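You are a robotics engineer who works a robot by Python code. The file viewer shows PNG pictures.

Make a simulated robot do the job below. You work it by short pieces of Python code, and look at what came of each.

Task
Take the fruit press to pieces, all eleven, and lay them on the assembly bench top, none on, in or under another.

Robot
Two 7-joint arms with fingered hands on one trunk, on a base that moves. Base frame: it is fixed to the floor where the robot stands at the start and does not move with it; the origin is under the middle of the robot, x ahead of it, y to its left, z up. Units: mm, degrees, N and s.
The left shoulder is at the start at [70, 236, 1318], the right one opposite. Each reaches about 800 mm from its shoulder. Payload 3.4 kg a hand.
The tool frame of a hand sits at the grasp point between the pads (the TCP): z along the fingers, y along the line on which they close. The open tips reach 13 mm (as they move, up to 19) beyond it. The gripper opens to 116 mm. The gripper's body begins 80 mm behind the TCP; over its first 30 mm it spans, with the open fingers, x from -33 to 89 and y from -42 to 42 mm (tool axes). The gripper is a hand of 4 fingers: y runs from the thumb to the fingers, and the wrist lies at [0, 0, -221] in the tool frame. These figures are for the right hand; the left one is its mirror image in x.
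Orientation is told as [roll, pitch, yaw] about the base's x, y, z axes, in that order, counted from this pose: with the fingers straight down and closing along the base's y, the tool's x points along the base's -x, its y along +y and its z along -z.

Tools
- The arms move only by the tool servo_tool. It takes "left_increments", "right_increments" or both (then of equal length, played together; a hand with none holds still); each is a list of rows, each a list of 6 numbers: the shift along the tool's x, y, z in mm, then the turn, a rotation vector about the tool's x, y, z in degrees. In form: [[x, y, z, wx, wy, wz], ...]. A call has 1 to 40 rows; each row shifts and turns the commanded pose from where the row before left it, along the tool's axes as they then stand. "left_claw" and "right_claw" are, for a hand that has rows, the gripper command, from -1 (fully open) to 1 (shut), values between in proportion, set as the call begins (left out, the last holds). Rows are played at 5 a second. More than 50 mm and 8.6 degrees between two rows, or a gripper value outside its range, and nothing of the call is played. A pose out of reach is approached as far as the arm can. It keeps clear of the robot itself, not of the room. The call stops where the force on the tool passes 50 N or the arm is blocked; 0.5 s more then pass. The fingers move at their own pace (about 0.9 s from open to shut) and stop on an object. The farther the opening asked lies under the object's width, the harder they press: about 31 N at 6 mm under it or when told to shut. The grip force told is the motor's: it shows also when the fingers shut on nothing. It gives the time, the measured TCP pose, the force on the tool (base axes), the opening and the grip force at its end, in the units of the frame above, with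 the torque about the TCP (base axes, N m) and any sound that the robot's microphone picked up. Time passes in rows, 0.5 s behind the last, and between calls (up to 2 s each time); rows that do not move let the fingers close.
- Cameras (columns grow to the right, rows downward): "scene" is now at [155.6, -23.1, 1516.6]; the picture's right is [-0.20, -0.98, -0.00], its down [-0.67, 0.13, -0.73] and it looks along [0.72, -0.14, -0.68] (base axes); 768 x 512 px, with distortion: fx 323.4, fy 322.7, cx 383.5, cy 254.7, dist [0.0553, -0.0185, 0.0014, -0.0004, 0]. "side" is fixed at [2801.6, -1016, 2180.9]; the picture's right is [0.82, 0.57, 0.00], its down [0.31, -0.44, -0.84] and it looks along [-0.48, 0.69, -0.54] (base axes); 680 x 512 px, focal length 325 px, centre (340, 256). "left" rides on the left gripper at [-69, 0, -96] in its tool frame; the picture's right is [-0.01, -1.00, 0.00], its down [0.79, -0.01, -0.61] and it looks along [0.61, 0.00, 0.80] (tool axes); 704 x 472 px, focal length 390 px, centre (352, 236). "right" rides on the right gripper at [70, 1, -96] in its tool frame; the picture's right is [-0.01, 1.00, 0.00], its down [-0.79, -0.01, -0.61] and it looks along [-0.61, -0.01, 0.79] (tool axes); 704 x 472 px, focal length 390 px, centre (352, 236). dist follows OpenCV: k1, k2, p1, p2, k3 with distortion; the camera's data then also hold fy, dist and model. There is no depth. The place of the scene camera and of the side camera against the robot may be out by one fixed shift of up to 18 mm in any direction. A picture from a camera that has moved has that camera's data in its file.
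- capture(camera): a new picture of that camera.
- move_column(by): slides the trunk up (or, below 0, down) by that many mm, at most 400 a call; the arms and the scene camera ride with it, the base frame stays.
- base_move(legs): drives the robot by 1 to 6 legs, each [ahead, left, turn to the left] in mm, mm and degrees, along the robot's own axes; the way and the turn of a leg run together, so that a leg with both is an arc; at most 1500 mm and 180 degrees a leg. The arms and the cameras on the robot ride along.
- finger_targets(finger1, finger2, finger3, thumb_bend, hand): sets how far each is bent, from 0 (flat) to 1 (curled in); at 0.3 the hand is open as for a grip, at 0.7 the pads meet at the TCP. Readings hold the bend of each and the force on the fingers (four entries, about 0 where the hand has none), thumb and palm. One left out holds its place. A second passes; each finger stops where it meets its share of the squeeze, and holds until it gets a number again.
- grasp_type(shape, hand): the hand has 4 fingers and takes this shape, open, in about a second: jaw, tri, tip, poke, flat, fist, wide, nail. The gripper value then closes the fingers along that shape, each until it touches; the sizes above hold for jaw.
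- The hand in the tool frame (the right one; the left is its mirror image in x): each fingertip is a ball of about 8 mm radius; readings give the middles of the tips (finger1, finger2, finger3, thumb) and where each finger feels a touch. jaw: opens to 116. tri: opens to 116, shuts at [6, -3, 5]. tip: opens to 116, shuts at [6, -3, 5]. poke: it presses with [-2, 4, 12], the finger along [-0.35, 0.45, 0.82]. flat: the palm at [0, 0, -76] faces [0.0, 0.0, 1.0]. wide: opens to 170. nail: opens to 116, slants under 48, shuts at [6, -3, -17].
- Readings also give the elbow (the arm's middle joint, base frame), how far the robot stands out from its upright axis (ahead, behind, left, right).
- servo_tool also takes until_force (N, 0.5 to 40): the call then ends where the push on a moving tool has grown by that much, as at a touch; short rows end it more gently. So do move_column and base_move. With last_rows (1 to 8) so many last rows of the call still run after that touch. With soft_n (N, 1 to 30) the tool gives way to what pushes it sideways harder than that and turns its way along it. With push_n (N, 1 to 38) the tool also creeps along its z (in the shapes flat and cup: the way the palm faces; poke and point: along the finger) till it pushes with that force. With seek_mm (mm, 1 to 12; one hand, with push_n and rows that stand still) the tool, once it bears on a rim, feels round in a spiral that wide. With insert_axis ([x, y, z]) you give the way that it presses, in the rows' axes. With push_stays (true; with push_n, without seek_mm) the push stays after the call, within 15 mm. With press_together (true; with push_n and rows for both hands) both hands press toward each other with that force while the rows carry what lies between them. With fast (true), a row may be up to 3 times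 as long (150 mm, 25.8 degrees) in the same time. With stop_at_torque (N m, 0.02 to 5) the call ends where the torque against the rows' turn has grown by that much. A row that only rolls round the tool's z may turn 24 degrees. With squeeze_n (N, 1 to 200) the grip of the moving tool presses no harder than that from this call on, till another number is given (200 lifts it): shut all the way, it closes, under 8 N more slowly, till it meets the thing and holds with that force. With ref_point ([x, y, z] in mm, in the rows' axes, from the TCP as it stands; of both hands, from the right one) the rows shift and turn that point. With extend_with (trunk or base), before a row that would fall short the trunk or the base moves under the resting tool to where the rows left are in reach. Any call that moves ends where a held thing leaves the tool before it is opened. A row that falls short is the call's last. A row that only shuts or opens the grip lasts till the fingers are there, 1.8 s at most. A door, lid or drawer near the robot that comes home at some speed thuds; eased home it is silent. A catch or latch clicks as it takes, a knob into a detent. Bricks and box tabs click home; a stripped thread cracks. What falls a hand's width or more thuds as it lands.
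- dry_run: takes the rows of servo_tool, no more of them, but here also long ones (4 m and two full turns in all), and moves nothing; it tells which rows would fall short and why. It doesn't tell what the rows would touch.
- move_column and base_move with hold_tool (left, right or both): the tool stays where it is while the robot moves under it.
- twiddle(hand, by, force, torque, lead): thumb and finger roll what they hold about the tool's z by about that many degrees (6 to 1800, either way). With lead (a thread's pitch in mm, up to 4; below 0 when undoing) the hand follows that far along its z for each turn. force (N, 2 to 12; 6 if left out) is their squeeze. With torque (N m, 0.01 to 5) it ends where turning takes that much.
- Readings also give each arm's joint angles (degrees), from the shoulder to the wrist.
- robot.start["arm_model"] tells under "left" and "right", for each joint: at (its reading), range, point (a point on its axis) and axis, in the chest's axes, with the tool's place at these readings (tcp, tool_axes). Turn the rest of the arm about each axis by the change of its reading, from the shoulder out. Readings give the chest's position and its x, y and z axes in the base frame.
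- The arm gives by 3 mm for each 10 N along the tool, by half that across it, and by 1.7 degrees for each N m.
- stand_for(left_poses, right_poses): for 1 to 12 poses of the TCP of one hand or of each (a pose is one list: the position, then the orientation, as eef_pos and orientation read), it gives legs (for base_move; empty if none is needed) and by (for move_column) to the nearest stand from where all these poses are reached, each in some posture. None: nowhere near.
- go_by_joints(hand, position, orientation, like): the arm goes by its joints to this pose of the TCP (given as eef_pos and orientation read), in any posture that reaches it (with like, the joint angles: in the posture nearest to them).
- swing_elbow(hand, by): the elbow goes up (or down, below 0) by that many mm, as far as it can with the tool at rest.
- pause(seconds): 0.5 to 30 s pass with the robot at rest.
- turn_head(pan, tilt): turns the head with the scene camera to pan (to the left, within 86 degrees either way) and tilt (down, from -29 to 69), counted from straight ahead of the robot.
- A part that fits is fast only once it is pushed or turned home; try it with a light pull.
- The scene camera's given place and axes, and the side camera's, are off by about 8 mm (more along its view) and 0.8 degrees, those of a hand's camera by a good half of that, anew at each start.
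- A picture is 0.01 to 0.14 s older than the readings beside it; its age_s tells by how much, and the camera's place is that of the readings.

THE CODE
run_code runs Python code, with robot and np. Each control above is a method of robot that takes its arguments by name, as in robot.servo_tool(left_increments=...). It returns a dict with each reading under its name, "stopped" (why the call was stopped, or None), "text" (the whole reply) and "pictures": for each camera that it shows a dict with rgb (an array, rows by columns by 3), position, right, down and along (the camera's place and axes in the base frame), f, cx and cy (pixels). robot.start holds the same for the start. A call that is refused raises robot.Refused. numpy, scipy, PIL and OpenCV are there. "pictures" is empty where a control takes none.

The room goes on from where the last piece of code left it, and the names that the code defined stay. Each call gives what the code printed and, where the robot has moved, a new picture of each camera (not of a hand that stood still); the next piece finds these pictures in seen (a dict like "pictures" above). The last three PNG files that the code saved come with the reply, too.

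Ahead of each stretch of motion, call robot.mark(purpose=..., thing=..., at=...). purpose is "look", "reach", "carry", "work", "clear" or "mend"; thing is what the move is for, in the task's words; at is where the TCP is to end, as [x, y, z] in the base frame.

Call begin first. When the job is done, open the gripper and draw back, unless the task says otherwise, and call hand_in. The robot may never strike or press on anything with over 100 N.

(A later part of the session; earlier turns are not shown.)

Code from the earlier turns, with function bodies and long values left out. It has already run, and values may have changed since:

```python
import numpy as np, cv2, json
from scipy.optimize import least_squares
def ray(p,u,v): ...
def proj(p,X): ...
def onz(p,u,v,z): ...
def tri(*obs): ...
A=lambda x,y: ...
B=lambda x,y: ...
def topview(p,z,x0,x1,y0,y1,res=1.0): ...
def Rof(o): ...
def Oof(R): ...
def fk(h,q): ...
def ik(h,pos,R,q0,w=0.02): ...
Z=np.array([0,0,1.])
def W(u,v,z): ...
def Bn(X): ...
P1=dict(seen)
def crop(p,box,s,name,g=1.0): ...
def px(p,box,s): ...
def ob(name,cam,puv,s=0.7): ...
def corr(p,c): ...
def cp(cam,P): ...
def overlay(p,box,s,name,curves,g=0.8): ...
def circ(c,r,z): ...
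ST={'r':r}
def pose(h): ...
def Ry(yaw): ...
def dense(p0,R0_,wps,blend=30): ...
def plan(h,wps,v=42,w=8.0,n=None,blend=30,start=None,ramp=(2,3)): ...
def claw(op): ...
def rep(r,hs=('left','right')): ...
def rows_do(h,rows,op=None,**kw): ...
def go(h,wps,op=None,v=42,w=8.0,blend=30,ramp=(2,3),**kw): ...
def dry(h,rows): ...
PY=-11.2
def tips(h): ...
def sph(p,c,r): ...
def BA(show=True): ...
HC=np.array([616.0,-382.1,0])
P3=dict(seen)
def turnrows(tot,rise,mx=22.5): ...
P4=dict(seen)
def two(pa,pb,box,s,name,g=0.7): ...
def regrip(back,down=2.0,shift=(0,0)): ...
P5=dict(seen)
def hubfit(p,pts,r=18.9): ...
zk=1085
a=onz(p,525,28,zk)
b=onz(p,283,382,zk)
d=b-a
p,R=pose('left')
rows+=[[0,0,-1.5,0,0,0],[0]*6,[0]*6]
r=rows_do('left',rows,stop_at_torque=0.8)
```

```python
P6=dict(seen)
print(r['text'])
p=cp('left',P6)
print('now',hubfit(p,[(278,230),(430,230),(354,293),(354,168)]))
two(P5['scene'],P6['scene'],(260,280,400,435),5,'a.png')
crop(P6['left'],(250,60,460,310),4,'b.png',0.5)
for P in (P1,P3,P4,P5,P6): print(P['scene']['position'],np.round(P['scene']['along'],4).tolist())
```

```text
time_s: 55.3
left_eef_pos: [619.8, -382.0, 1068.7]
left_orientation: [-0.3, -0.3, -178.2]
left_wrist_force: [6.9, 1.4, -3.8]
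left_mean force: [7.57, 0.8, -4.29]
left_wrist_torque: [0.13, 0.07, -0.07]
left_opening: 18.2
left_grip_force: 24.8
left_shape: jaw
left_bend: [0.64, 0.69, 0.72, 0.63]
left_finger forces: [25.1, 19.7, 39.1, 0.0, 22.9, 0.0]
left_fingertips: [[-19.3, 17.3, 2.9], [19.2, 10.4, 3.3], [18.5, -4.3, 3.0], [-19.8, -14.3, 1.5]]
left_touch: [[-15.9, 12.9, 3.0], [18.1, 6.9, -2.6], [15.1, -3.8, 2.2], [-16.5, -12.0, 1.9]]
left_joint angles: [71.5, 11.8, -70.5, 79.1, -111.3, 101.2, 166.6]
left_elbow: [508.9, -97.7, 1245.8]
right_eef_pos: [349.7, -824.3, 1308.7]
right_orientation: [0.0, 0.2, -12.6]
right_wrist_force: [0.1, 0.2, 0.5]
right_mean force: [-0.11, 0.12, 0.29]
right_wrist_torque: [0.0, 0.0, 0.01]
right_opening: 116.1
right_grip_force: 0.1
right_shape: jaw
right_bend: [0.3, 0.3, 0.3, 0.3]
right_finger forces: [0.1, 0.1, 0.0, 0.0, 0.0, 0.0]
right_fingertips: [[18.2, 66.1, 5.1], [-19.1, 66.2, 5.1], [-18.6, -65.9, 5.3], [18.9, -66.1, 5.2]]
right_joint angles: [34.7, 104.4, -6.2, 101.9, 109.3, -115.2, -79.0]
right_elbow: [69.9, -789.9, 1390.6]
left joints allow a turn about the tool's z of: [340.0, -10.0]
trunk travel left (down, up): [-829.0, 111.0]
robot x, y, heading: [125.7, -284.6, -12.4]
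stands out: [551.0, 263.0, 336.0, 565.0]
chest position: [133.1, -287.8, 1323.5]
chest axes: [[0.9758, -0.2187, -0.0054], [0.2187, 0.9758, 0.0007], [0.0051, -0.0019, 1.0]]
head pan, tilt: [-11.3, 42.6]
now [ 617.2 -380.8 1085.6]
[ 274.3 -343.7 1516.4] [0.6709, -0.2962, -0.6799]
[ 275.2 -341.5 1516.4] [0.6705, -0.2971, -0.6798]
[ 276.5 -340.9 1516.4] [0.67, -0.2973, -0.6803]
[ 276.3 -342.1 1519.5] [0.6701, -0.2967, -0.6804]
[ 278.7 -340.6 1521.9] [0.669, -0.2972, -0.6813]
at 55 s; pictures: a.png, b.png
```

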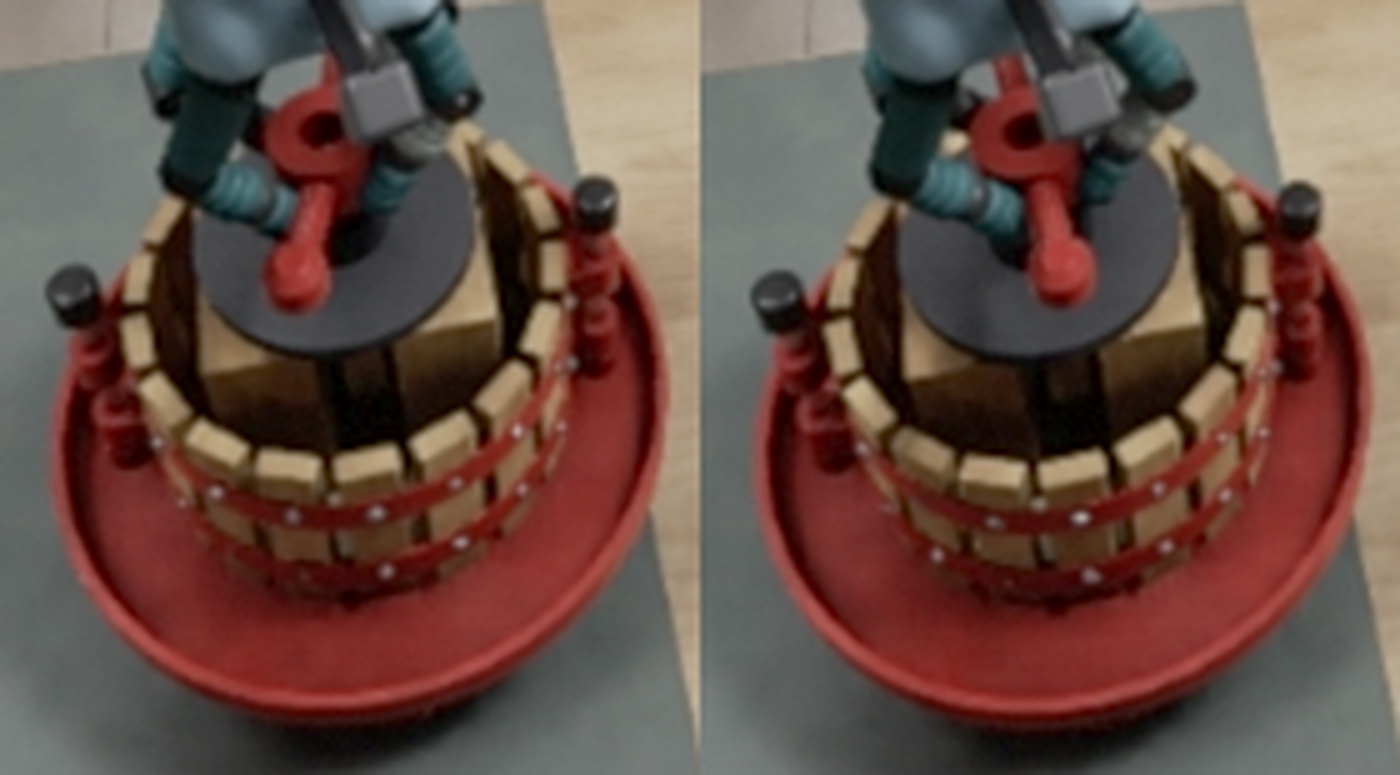

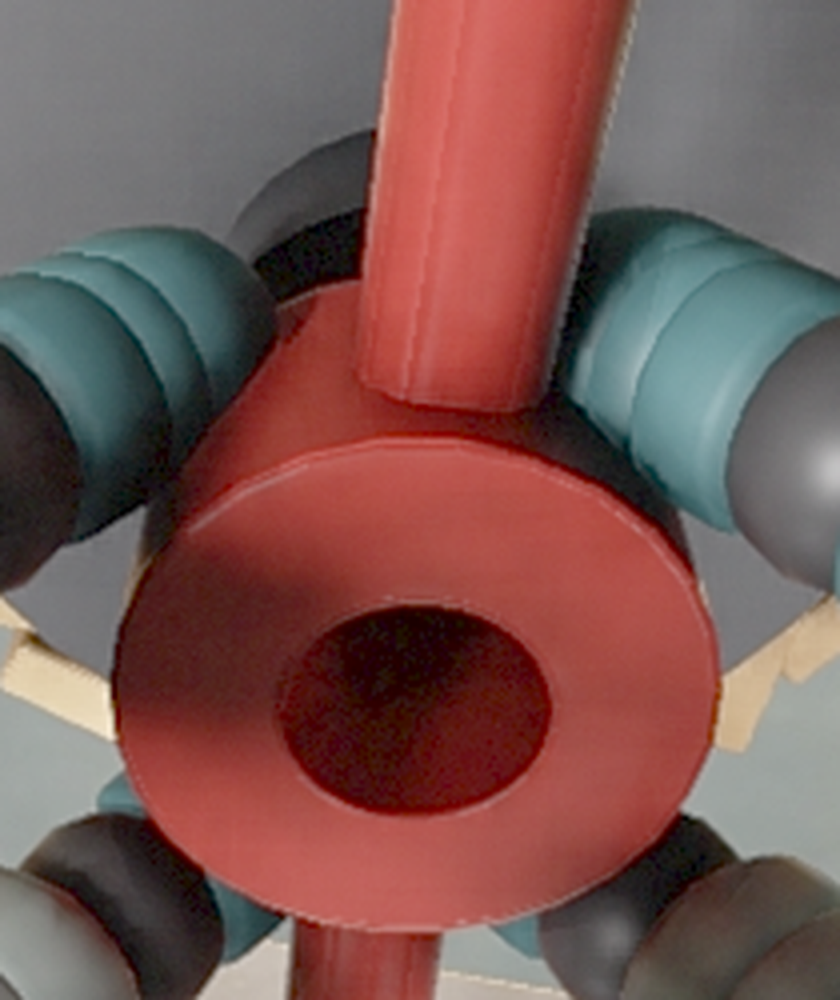

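```python
r=rows_do('left',[[0.5,0,-1.5,0,0,0],[0.5,0,-1.5,0,0,0],[0]*6,[0]*6])
print(r.get('left_mean force'),r['left_fingertips'],r['chest position'])
```

```text
t 56.1 stopped: None ['left_touch: [[-15.9, 13.4, 2.6], [17.4, 7.4, -1.8], [13.7, -4.0, 2.5], [-16.7, -12.4, 1.9]]']
  left [619.8, -381.9, 1069.0] bench [   2.7    0.7 1069. ] [-0.4, -0.2, -178.2] F [6.5, 1.8, -11.2] T [0.13, 0.08, -0.04] open 17.8 grip 24.6 ff [25.0, 20.0, 38.0, 0.0, 22.6, 0.0] q [71.5, 11.9, -70.5, 79.3, -111.2, 101.4, 166.7]
[6.31, 1.37, -11.47] [[-19.3, 17.3, 2.9], [19.2, 10.4, 3.3], [18.5, -4.3, 3.0], [-19.8, -14.3, 1.5]] [134.6, -288.6, 1324.2]
at 56 s; pictures: scene, side
```

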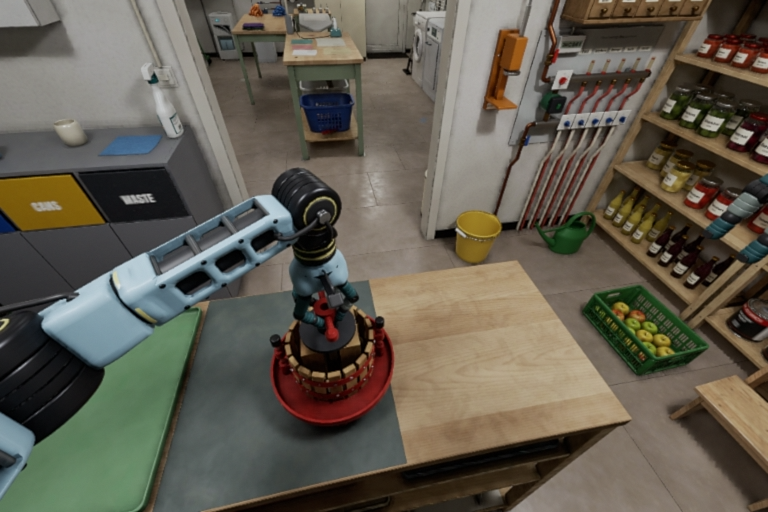

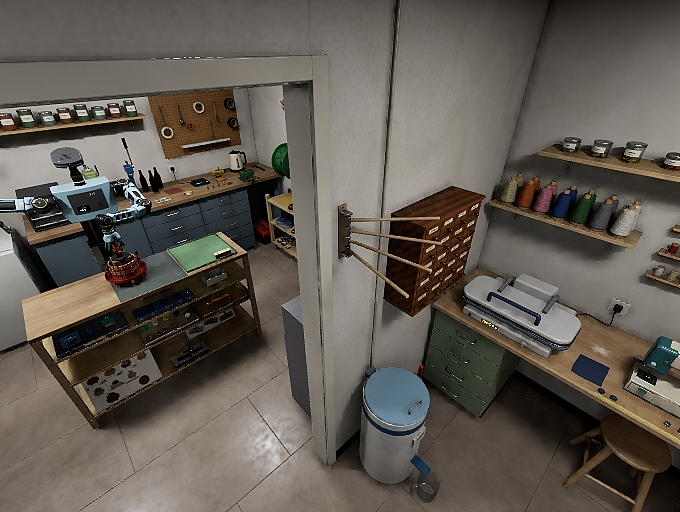

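```python
r=rows_do('left',regrip(339,3.0),op=66)
p=cp('left',seen)
```

```text
t 63.5 stopped: None []
  left [617.5, -382.5, 1076.9] bench [   0.6   -0.4 1076.9] [0.1, -0.3, -157.2] F [-0.8, -0.6, 0.0] T [-0.01, 0.01, -0.03] open 66.0 grip 0.0 ff [0.1, 0.0, 0.0, 0.0, 0.0, 0.0] q [84.0, 14.4, -86.4, 79.3, -96.0, 90.6, -169.9]
at 64 s; pictures: scene, left, side
```

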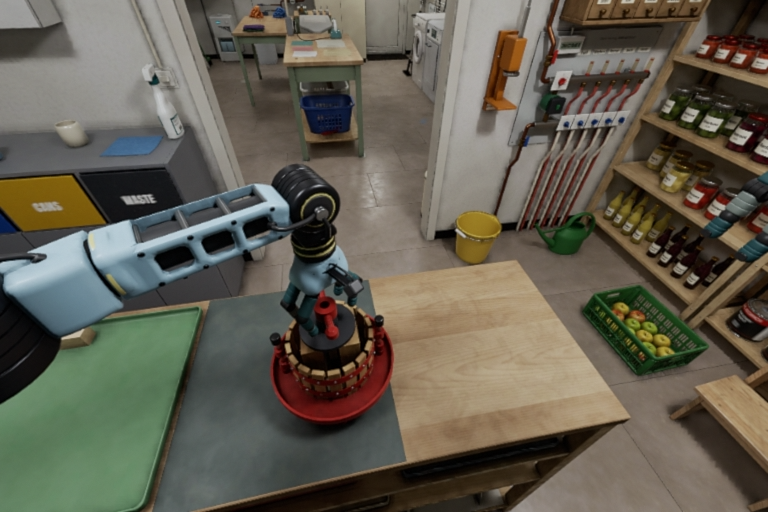

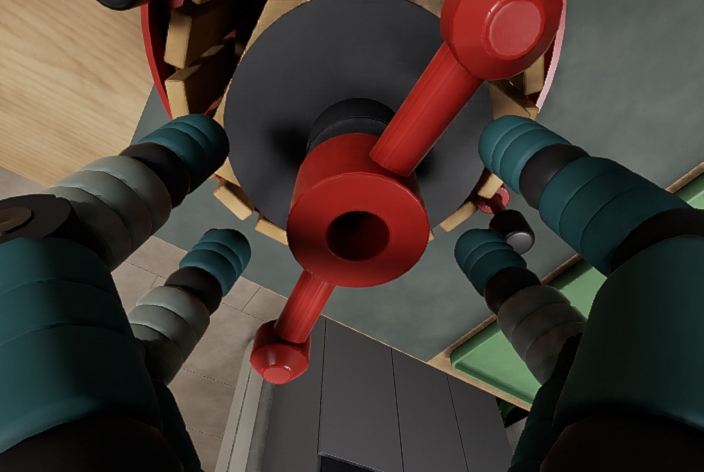

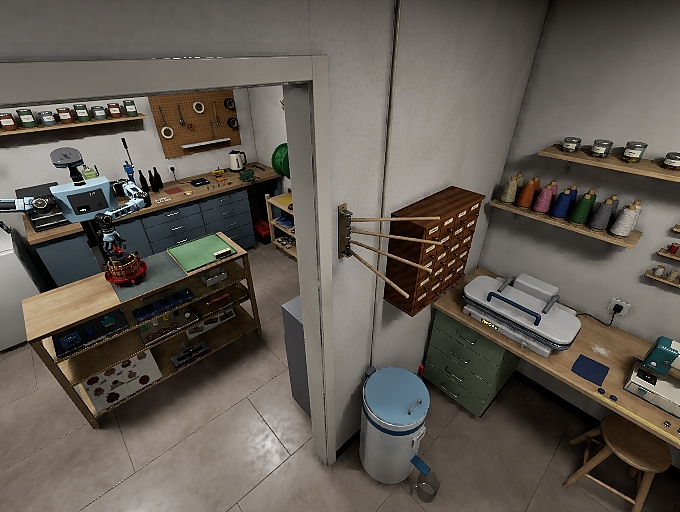

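```python
r=rows_do('left',[[0,0,1.5,0,0,0]]+[[0]*6]*7,op=0)
print(r['left_fingertips'])
rows=turnrows(339,3.8)
rows[-1][2]-=1.0
rows+=[[0,0,-1.5,0,0,0],[0]*6,[0]*6]
r=rows_do('left',rows,stop_at_torque=0.8)
print(r.get('left_mean force'),r['left_fingertips']);print([l for l in r['text'].split('\n') if 'allow' in l])
```

```text
t 65.7 stopped: None ['left_touch: [[-12.8, 10.4, 5.5], [20.3, 16.0, 0.3], [13.7, -13.3, 4.6], -]']
  left [618.5, -383.0, 1073.8] bench [   1.7   -0.6 1073.8] [0.1, -0.3, -157.2] F [1.2, -0.7, 0.0] T [0.02, -0.03, 0.01] open 24.0 grip 3.5 ff [0.7, 0.6, 0.5, 0.1, 0.2, 0.1] q [83.9, 14.5, -86.5, 79.4, -96.1, 90.5, -169.9]
[[-18.8, 15.3, 5.0], [18.9, 20.5, 5.0], [19.3, -17.8, 5.1], [-17.7, -23.1, 4.6]]
t 69.9 stopped: None ['left_touch: [[-15.9, 8.0, 3.0], [18.7, 9.1, -1.0], [15.8, -12.3, 4.2], [-18.9, -13.1, -2.1]]']
  left [617.7, -382.7, 1079.1] bench [   0.8   -0.5 1079.1] [0.2, 0.2, -178.4] F [-0.1, -0.2, -3.2] T [0.03, 0.0, 0.02] open 19.6 grip 25.3 ff [29.4, 19.7, 30.2, 0.0, 17.6, 0.0] q [70.7, 11.4, -68.0, 79.5, -112.7, 102.8, 165.9]
[-0.22, -0.12, -2.68] [[-19.1, 11.9, 3.0], [18.5, 12.5, 3.2], [18.4, -14.4, 4.3], [-18.4, -16.2, 3.1]]
["left joints allow a turn about the tool's z of: [340.0, -10.0]"]
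at 70 s; pictures: scene, left, side
```

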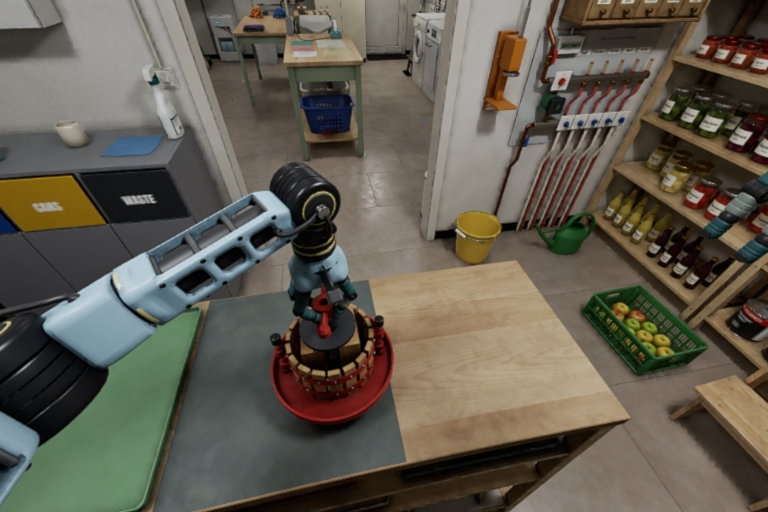

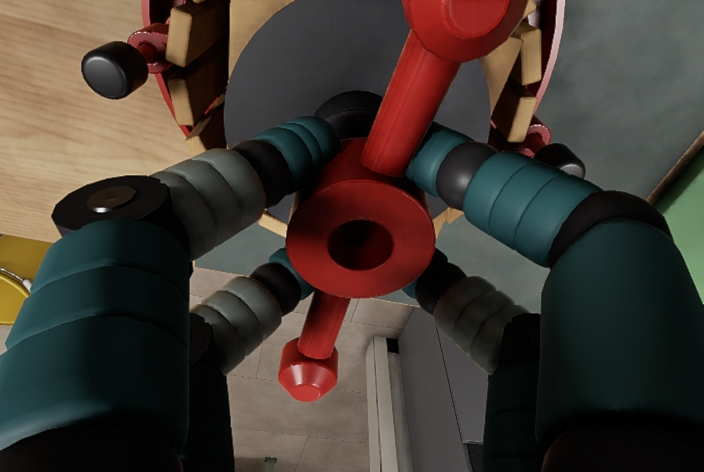

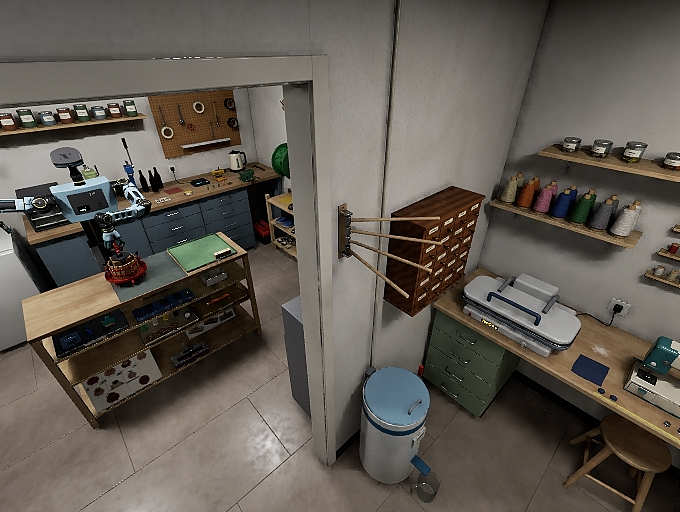

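```python
robot.mark(purpose='carry',thing='handle nut of the fruit press',at=W(-138,215,876).round().tolist())
r=rows_do('left',[[0,0,-3,0,0,0],[0,0,-5,0,0,0],[0,0,-5,0,0,0],[0,0,-5,0,0,0]],until_force=6)
```

```text
t 71.3 stopped: None ['left_touch: [[-15.8, 8.1, 3.1], [17.9, 9.4, -0.6], [16.0, -11.8, 4.6], [-19.4, -13.2, -2.5]]']
  left [616.2, -383.0, 1096.8] bench [  -0.6   -1.2 1096.8] [0.2, 0.1, -178.6] F [-0.4, -0.1, -2.4] T [-0.03, 0.01, -0.02] open 19.6 grip 24.9 ff [29.3, 19.7, 30.4, 0.0, 17.4, 0.0] q [72.3, 11.1, -67.0, 79.8, -111.5, 104.7, 166.4]
at 71 s; pictures: scene, left, side
```

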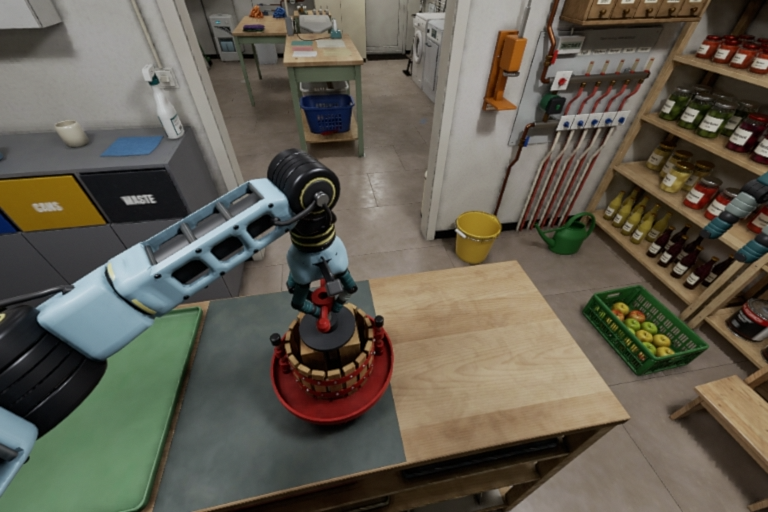

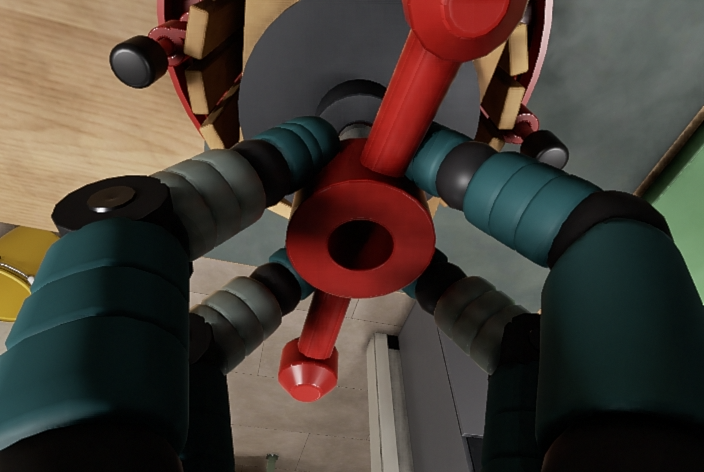

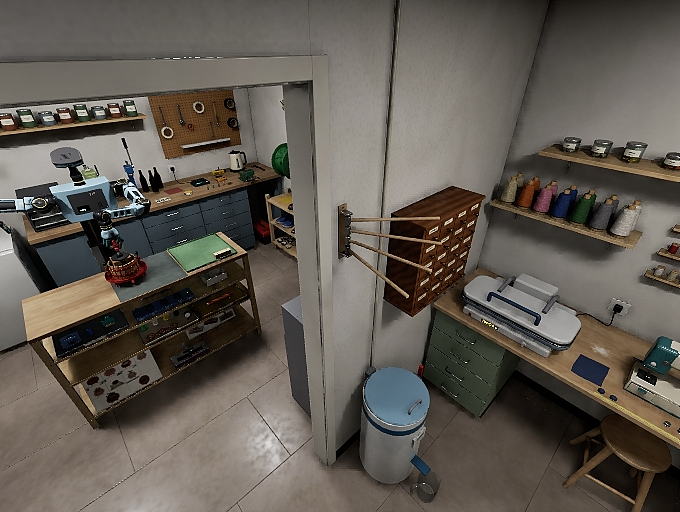

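```python
ZT=861.0
rows=plan('left',[(W(-10,20,1105),Ry(178),30),(W(-130,205,1060),Ry(125),90),(W(-138,215,893),Ry(95))])
print(len(rows));t=robot.dry_run(left_increments=rows)['text'];print(t)
if 'every row' in t:
    r=rows_do('left',rows)
    r=rows_do('left',[[0,0,4,0,0,0]]*3+[[0,0,2,0,0,0]]*7,until_force=3)
```

```text
14
every row is in reach
left fingertips at the last pose, as now bent (base frame): [[516.0, -124.0, 890.0], [520.0, -162.0, 890.0], [547.0, -160.0, 889.0], [544.0, -122.0, 890.0]]
t 74.7 stopped: None ['left_touch: [[-16.8, 8.1, 2.6], [18.3, 9.0, -0.2], [15.8, -11.7, 4.2], [-19.1, -12.3, -1.9]]']
  left [529.8, -141.5, 892.5] bench [-138.3  215.2  892.5] [0.1, 0.1, 95.1] F [0.1, 0.1, -2.9] T [-0.03, 0.03, -0.03] open 19.4 grip 24.8 ff [30.9, 17.6, 32.0, 0.0, 16.3, 0.1] q [44.6, 60.2, -79.4, 115.3, -123.0, 73.6, 75.5]
t 77.0 stopped: stopped in row 9 (left hand): the force on the tool changed by as much as was asked; the commanded pose now lies on the row's line, as far along as the tool got ['left_touch: [[-15.9, 8.6, 2.9], [17.7, 9.4, -1.7], [16.0, -12.4, 3.7], [-18.4, -12.4, -1.4]]']
  left [529.4, -139.9, 872.8] bench [-139.1  216.7  872.8] [0.1, 0.1, 95.1] F [-0.2, 0.5, -1.8] T [-0.01, -0.02, 0.0] open 18.8 grip 25.0 ff [31.1, 17.7, 33.8, 0.0, 15.5, 0.0] q [43.1, 58.7, -80.2, 112.3, -124.7, 71.4, 75.0]
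at 77 s; pictures: scene, left, side
```

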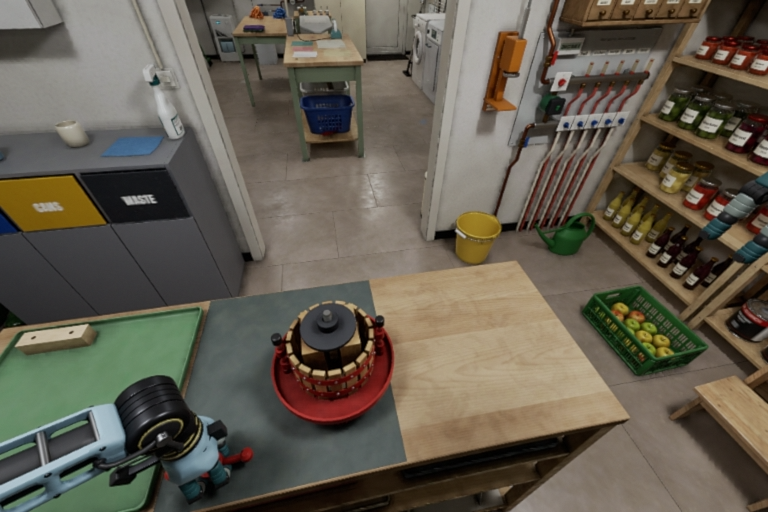

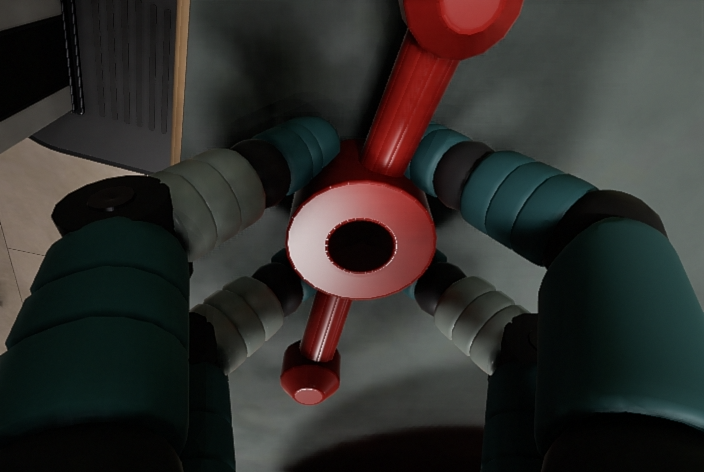

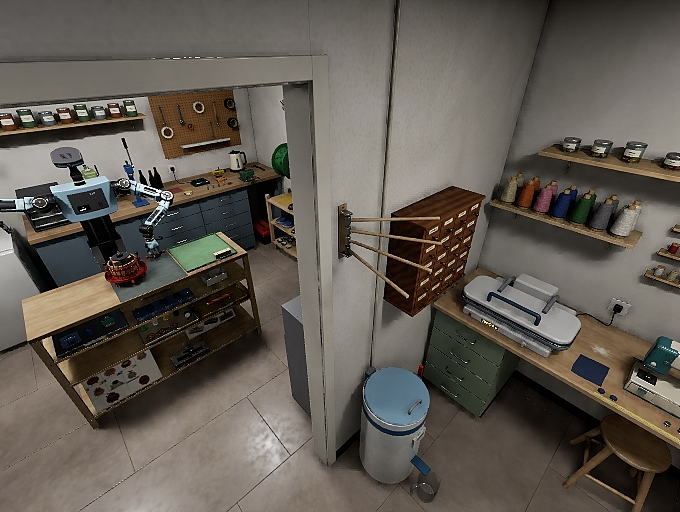

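```python
robot.mark(purpose='clear',thing='handle nut of the fruit press',at=W(-40,190,1090).round().tolist())
p,R=pose('left')
rows=[[0]*6]*2+plan('left',[(p+50*Z,R,30),(W(-40,190,1090),Ry(60))])
r=rows_do('left',rows,op=62)
robot.mark(purpose='reach',thing='iron pressure plate',at=[616,-382,1042])
r=rep(robot.grasp_type(shape='tri',hand='right'),('right',));print(r['right_fingertips'],r['right_bend'])
```

```text
t 80.6 stopped: None []
  left [621.8, -190.7, 1092.6] bench [ -37.7  187.6 1092.6] [0.2, 0.1, 60.2] F [0.4, 0.5, -0.2] T [0.01, 0.01, -0.02] open 61.2 grip 0.0 ff [0.0, 0.1, 0.2, 0.1, 0.0, 0.1] q [69.1, 49.2, -66.8, 106.7, -100.9, 100.5, 36.5]
t 81.5 stopped: None []
  right [346.7, -823.8, 1307.7] bench [-165.7 -490.7 1307.7] [0.0, 0.1, -12.6] F [0.4, 0.4, 0.5] T [0.0, -0.01, 0.05] open 116.1 grip 0.1 ff [0.0, 0.0, 0.1, 0.0, 0.1, 0.0] q [34.1, 104.1, -5.9, 101.7, 109.0, -115.1, -79.0]
[[18.2, 66.1, 5.1], [-19.1, 66.2, 5.1], [-18.6, -65.9, 5.3], [18.9, -66.1, 5.2]] [0.3, 0.3, 0.3, 0.3]
at 81 s; pictures: scene, left, side
```

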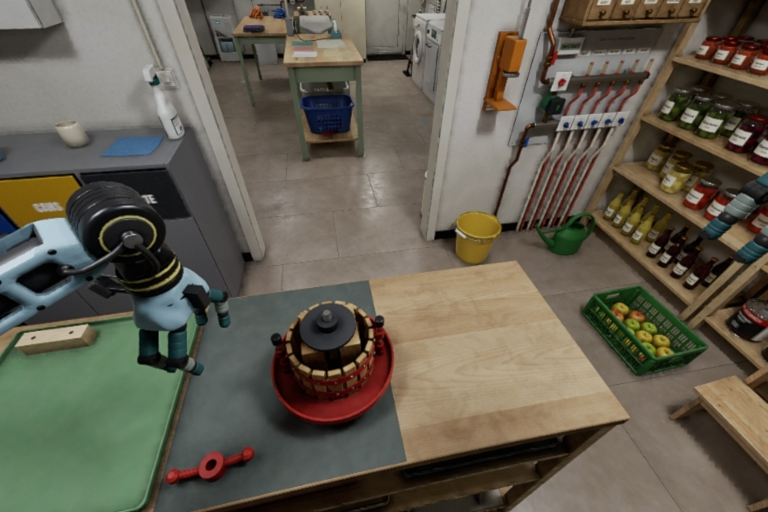

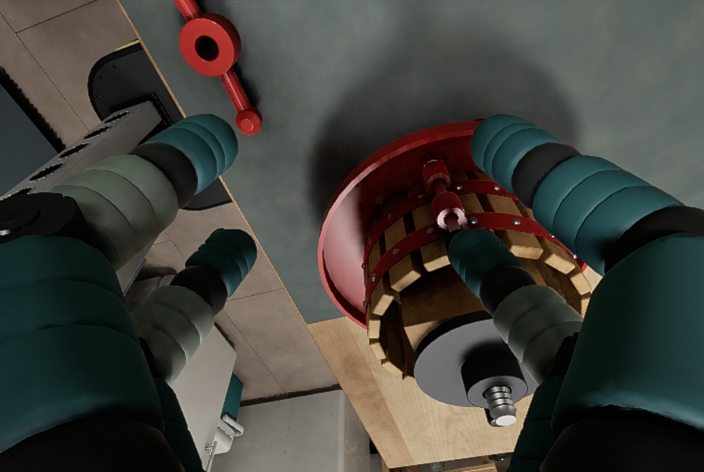

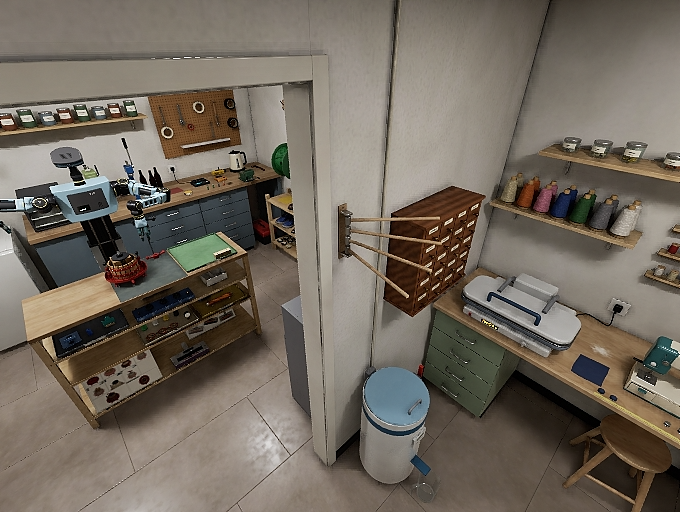

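```python
P7=dict(seen)
hc=HC
cv=[circ(hc,17.5,1046),circ(hc,17.5,1028),circ(hc,50,1028),circ(hc,50,1021),circ(hc,6,1065)]
overlay(cp('left',P7),(350,230,600,440),4.5,'a.png',cv,0.7)
overlay(cp('scene',P7),(275,290,385,400),9,'b.png',cv,0.6)
crop(P7['left'],(350,130,600,440),3.4,'c.png',0.6)
```

```text
at 81 s; pictures: a.png, b.png, c.png
```

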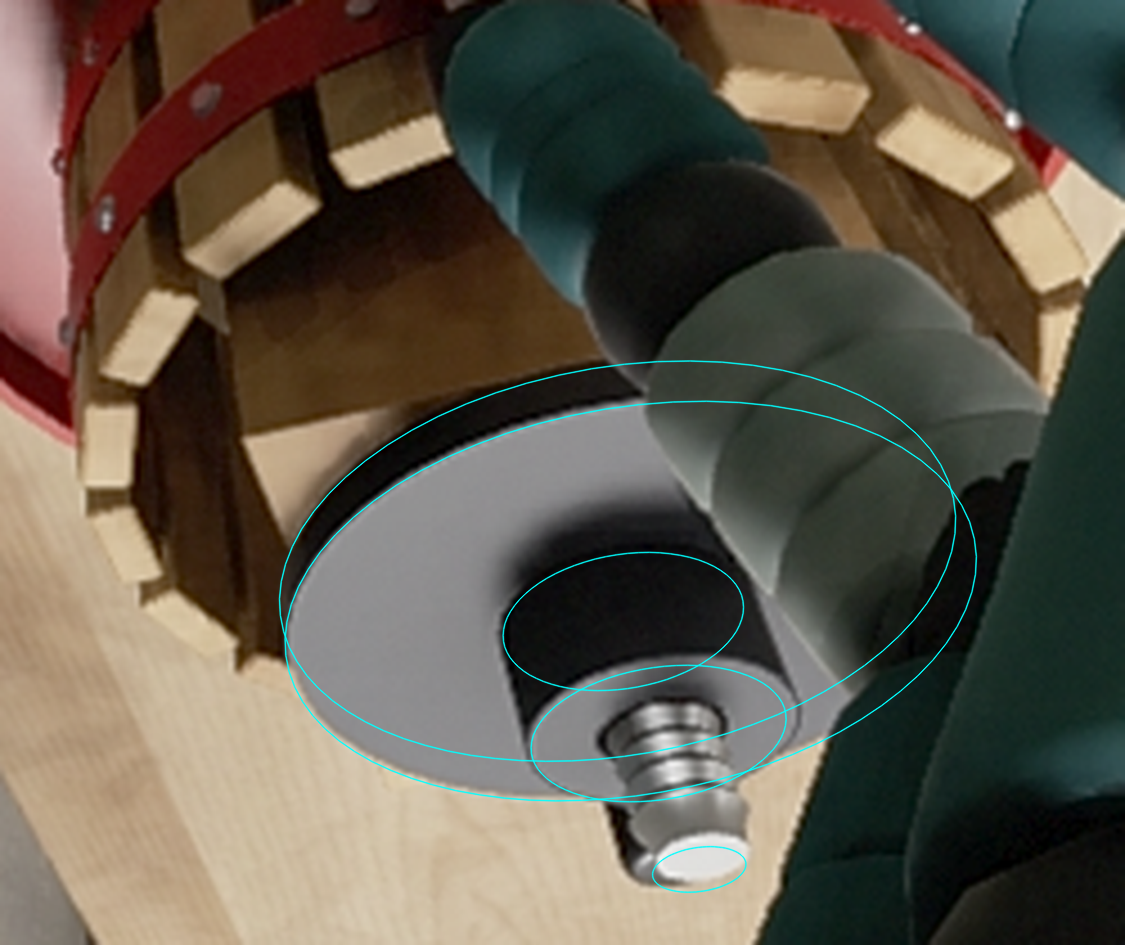

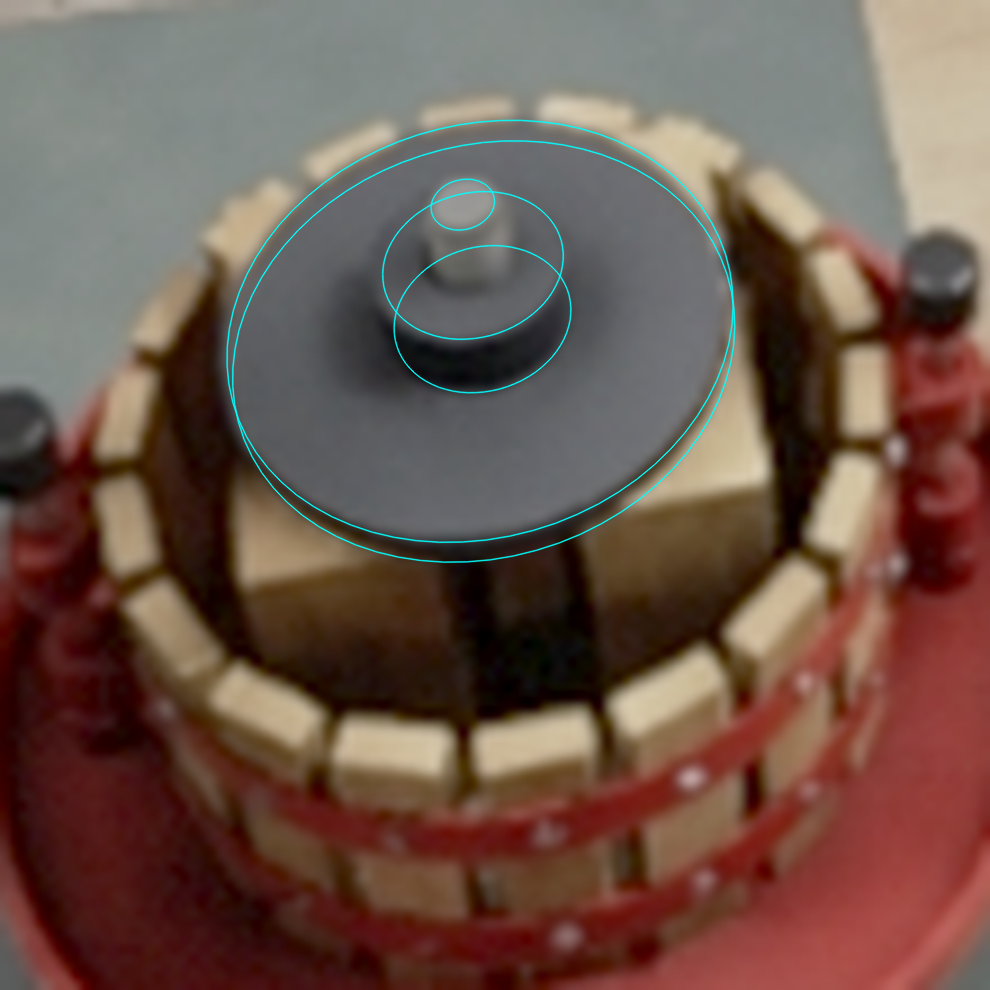

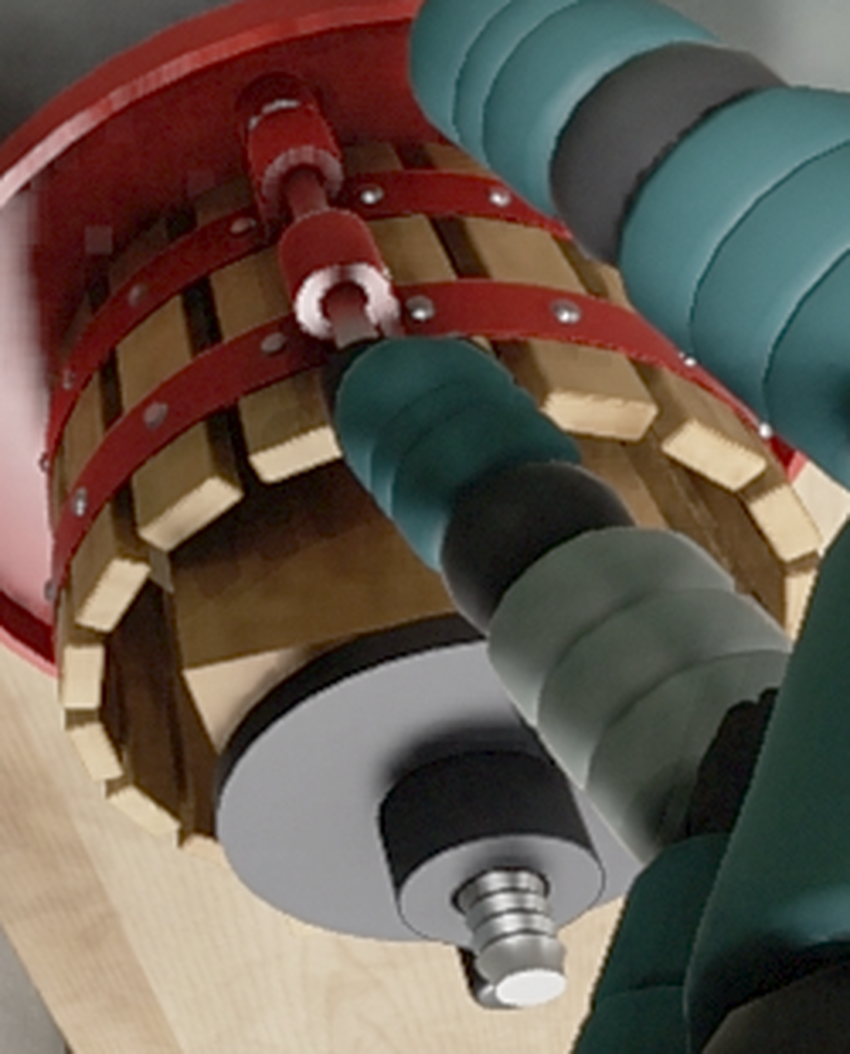

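```python
r=rep(robot.grasp_type(shape='jaw',hand='right'),())
rows=plan('right',[(W(-15,-40,1150),Ry(PY),80),(HC+1092*Z,Ry(PY))])
t=robot.dry_run(right_increments=rows)['text'];print(len(rows),t)
if 'every row' in t: r=rows_do('right',rows,op=60)
P8=dict(seen)
```

```text
t 82.4 stopped: None []
16 right hand would fall short: row 12, 13, 14, 15, 16 (row 12: joint 1, 2 at its end (1 is at the shoulder); short by 42.0 mm and 0.0 degrees; another posture of the arm reaches the last pose; with extend_with the robot looks for a place from which the rows are in reach)
right fingertips at the last pose, as now bent (base frame): [[609.0, -312.0, 1089.0], [646.0, -320.0, 1089.0], [620.0, -449.0, 1088.0], [583.0, -442.0, 1088.0]]
at 82 s; pictures: scene, side
```

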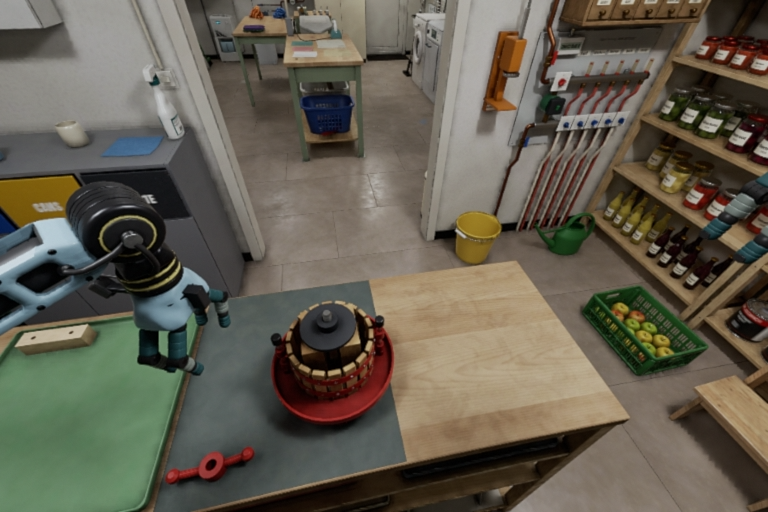

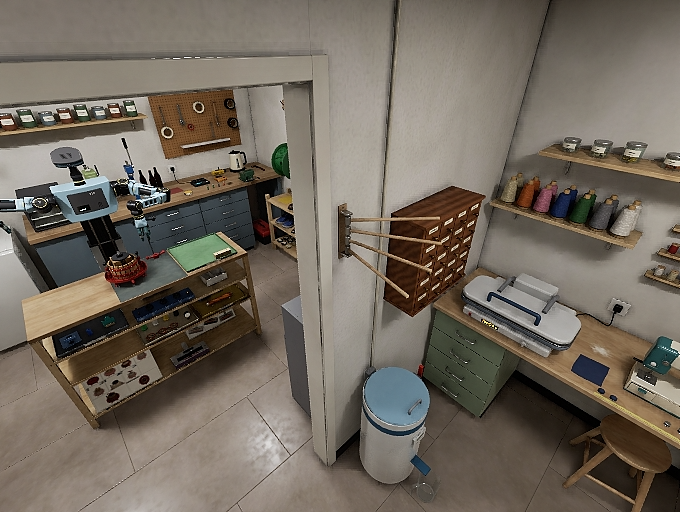

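```python
def chest():
    r=ST['r'];return np.array(r['chest position']),np.array(r['chest axes']).T
def toC(p,R): c,M=chest();return M.T@(np.array(p)-c),M.T@R
def fkW(h,q):
    c,M=chest();p,R,pts=fk(h,q);return c+M@p,M@R,[c+M@x for x in pts]
q0=np.array(ST['r']['right_joint angles'])
qg,e=ik('right',*toC(HC+1092*Z,Ry(PY)),np.array([85,15,85,79,95,-92,-10.]));print(qg,e)
for t in np.linspace(0,1,9):
    p,R,pts=fkW('right',q0+(qg-q0)*t);print(Bn(p),Oof(R),'elbow',Bn(pts[3]))
for wp in ([(W(-100,-330,1120),Ry(PY),120)],[(W(-30,-330,1140),Ry(PY),120)],[(W(-150,-420,1110),Ry(PY),100)]):
    rows=plan('right',wp+[(HC+1092*Z,Ry(PY))])
    print(len(rows),robot.dry_run(right_increments=rows)['text'][:200])
```

```text
[  61.    -0.6  -50.8   74.5   47.7 -114.   -36.2] 0.009477246609845901
[-168.6 -488.6 1309.1] [  0.   -0.  -12.7] elbow [-439.6 -514.4 1393.2]
[-132.6 -484.4 1253.6] [  5.7   0.9 -17.2] elbow [-404.6 -522.  1340.8]
[ -94.1 -458.  1198.7] [  9.8   3.4 -20. ] elbow [-363.9 -514.  1292.8]
[ -56.6 -410.4 1149.9] [ 11.8   6.4 -21.1] elbow [-320.5 -491.1 1252.3]
[ -24.1 -344.8 1111.7] [ 12.    8.8 -20.7] elbow [-277.7 -454.6 1221.6]
[  -0.1 -265.9 1086.6] [ 10.5   9.9 -19.3] elbow [-239.2 -406.5 1201.9]
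[  12.7 -178.9 1075.4] [  7.6   9.  -17.1] elbow [-208.2 -349.7 1193.7]
[  12.6  -88.9 1077.6] [  4.    5.7 -14.4] elbow [-187.9 -287.3 1196.1]
[  -1.    -0.3 1092. ] [  0.    0.  -11.2] elbow [-180.4 -222.9 1207.7]
17 right hand would fall short: row 13, 14, 15, 16, 17 (row 13: joint 1, 2 at its end (1 is at the shoulder); short by 31.0 mm and 0.0 degrees; another posture of the arm reaches the last pose; with exte
17 right hand would fall short: row 13, 14, 15, 16, 17 (row 13: joint 1, 2 at its end (1 is at the shoulder); short by 41.0 mm and 0.0 degrees; another posture of the arm reaches the last pose; with exte
18 every row is in reach
right fingertips at the last pose, as now bent (base frame): [[609.0, -312.0, 1089.0], [646.0, -320.0, 1089.0], [620.0, -449.0, 1089.0], [583.0, -442.0, 1089.0]]
at 82 s; pictures: scene, side
```

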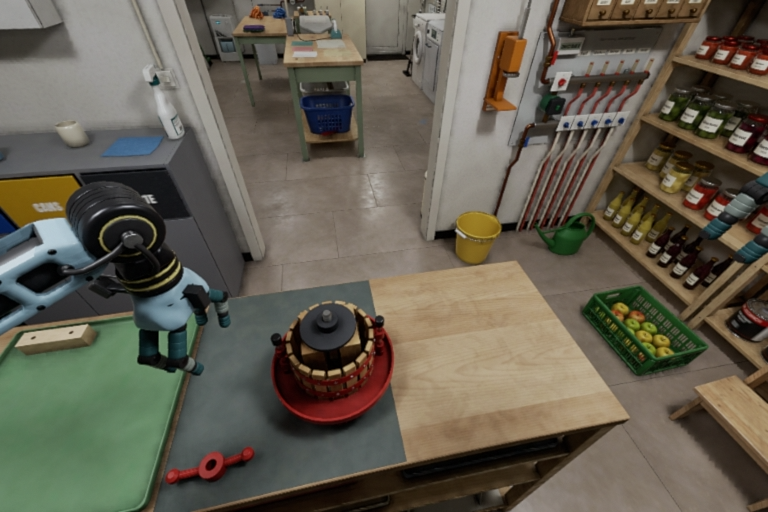

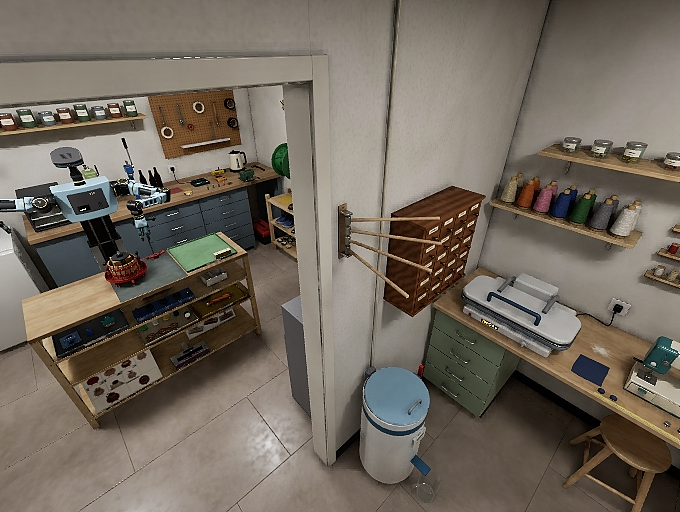

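```python
qg,e=ik('right',*toC(HC+1105*Z,Ry(PY)),np.array([88,15,-85,79,85,-94,-30.]));print(qg,e)
for t in np.linspace(0,1,11):
    p,R,pts=fkW('right',q0+(qg-q0)*t);print(Bn(p),Oof(R),'elbow',Bn(pts[3]))
```

```text
[ 86.7   9.2 -85.   74.6  85.7 -93.4 -26.4] 0.0012233680852099457
[-168.6 -488.6 1309.1] [  0.   -0.  -12.7] elbow [-439.6 -514.4 1393.2]
[-139.2 -477.  1264.8] [  7.9   0.3 -16.8] elbow [-415.5 -521.6 1353.8]
[-106.6 -449.6 1223.9] [ 14.3   2.2 -19.3] elbow [-384.7 -520.  1319.1]
[ -73.6 -407.9 1189. ] [ 18.8   4.9 -20.2] elbow [-349.  -509.7 1290.9]
[ -43.6 -354.5 1161.6] [ 21.3   7.7 -19.9] elbow [-310.7 -491.3 1270.8]
[ -19.5 -293.1 1141.6] [ 21.8   9.9 -18.7] elbow [-272.1 -465.4 1259.2]
[  -3.1 -227.7 1128.1] [ 20.2  11.2 -17.1] elbow [-235.9 -433.  1256.4]
[   5.3 -162.7 1119.1] [ 17.   11.1 -15.6] elbow [-204.2 -395.3 1261.6]
[   6.7 -101.5 1113.1] [ 12.2   9.3 -14.1] elbow [-179.1 -353.6 1273.6]
[   3.6  -46.9 1108.5] [  6.4   5.6 -12.8] elbow [-162.  -309.2 1290.7]
[  -1.    -0.3 1105. ] [  0.   -0.  -11.2] elbow [-153.9 -263.5 1310.9]
at 82 s; pictures: none, as the robot has not moved
```

```python
robot.mark(purpose='reach',thing='iron pressure plate',at=[616,-382,1043])
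r=rep(robot.go_by_joints(hand='right',position=(HC+1105*Z).tolist(),orientation=[0,0,PY],like=qg.round(1).tolist()))
```

```text
t 86.0 stopped: None []
  left [620.7, -188.7, 1091.9] bench [ -39.2  189.3 1091.9] [0.1, 0.2, 60.2] F [0.7, 0.1, 0.5] T [0.04, -0.01, 0.03] open 61.2 grip 0.0 ff [0.0, 0.0, 0.1, 0.1, 0.0, 0.0] q [69.9, 49.7, -67.9, 107.3, -100.5, 99.8, 37.0]
  right [616.5, -382.3, 1105.4] bench [  -0.4   -0.4 1105.4] [-0.2, 0.1, -11.1] F [0.5, 0.4, 0.5] T [-0.02, 0.01, -0.02] open 116.1 grip 0.1 ff [0.0, 0.1, 0.1, 0.0, 0.0, 0.0] q [85.8, 9.4, -83.9, 75.5, 84.4, -94.3, -25.9]
at 86 s; pictures: scene, right, side
```

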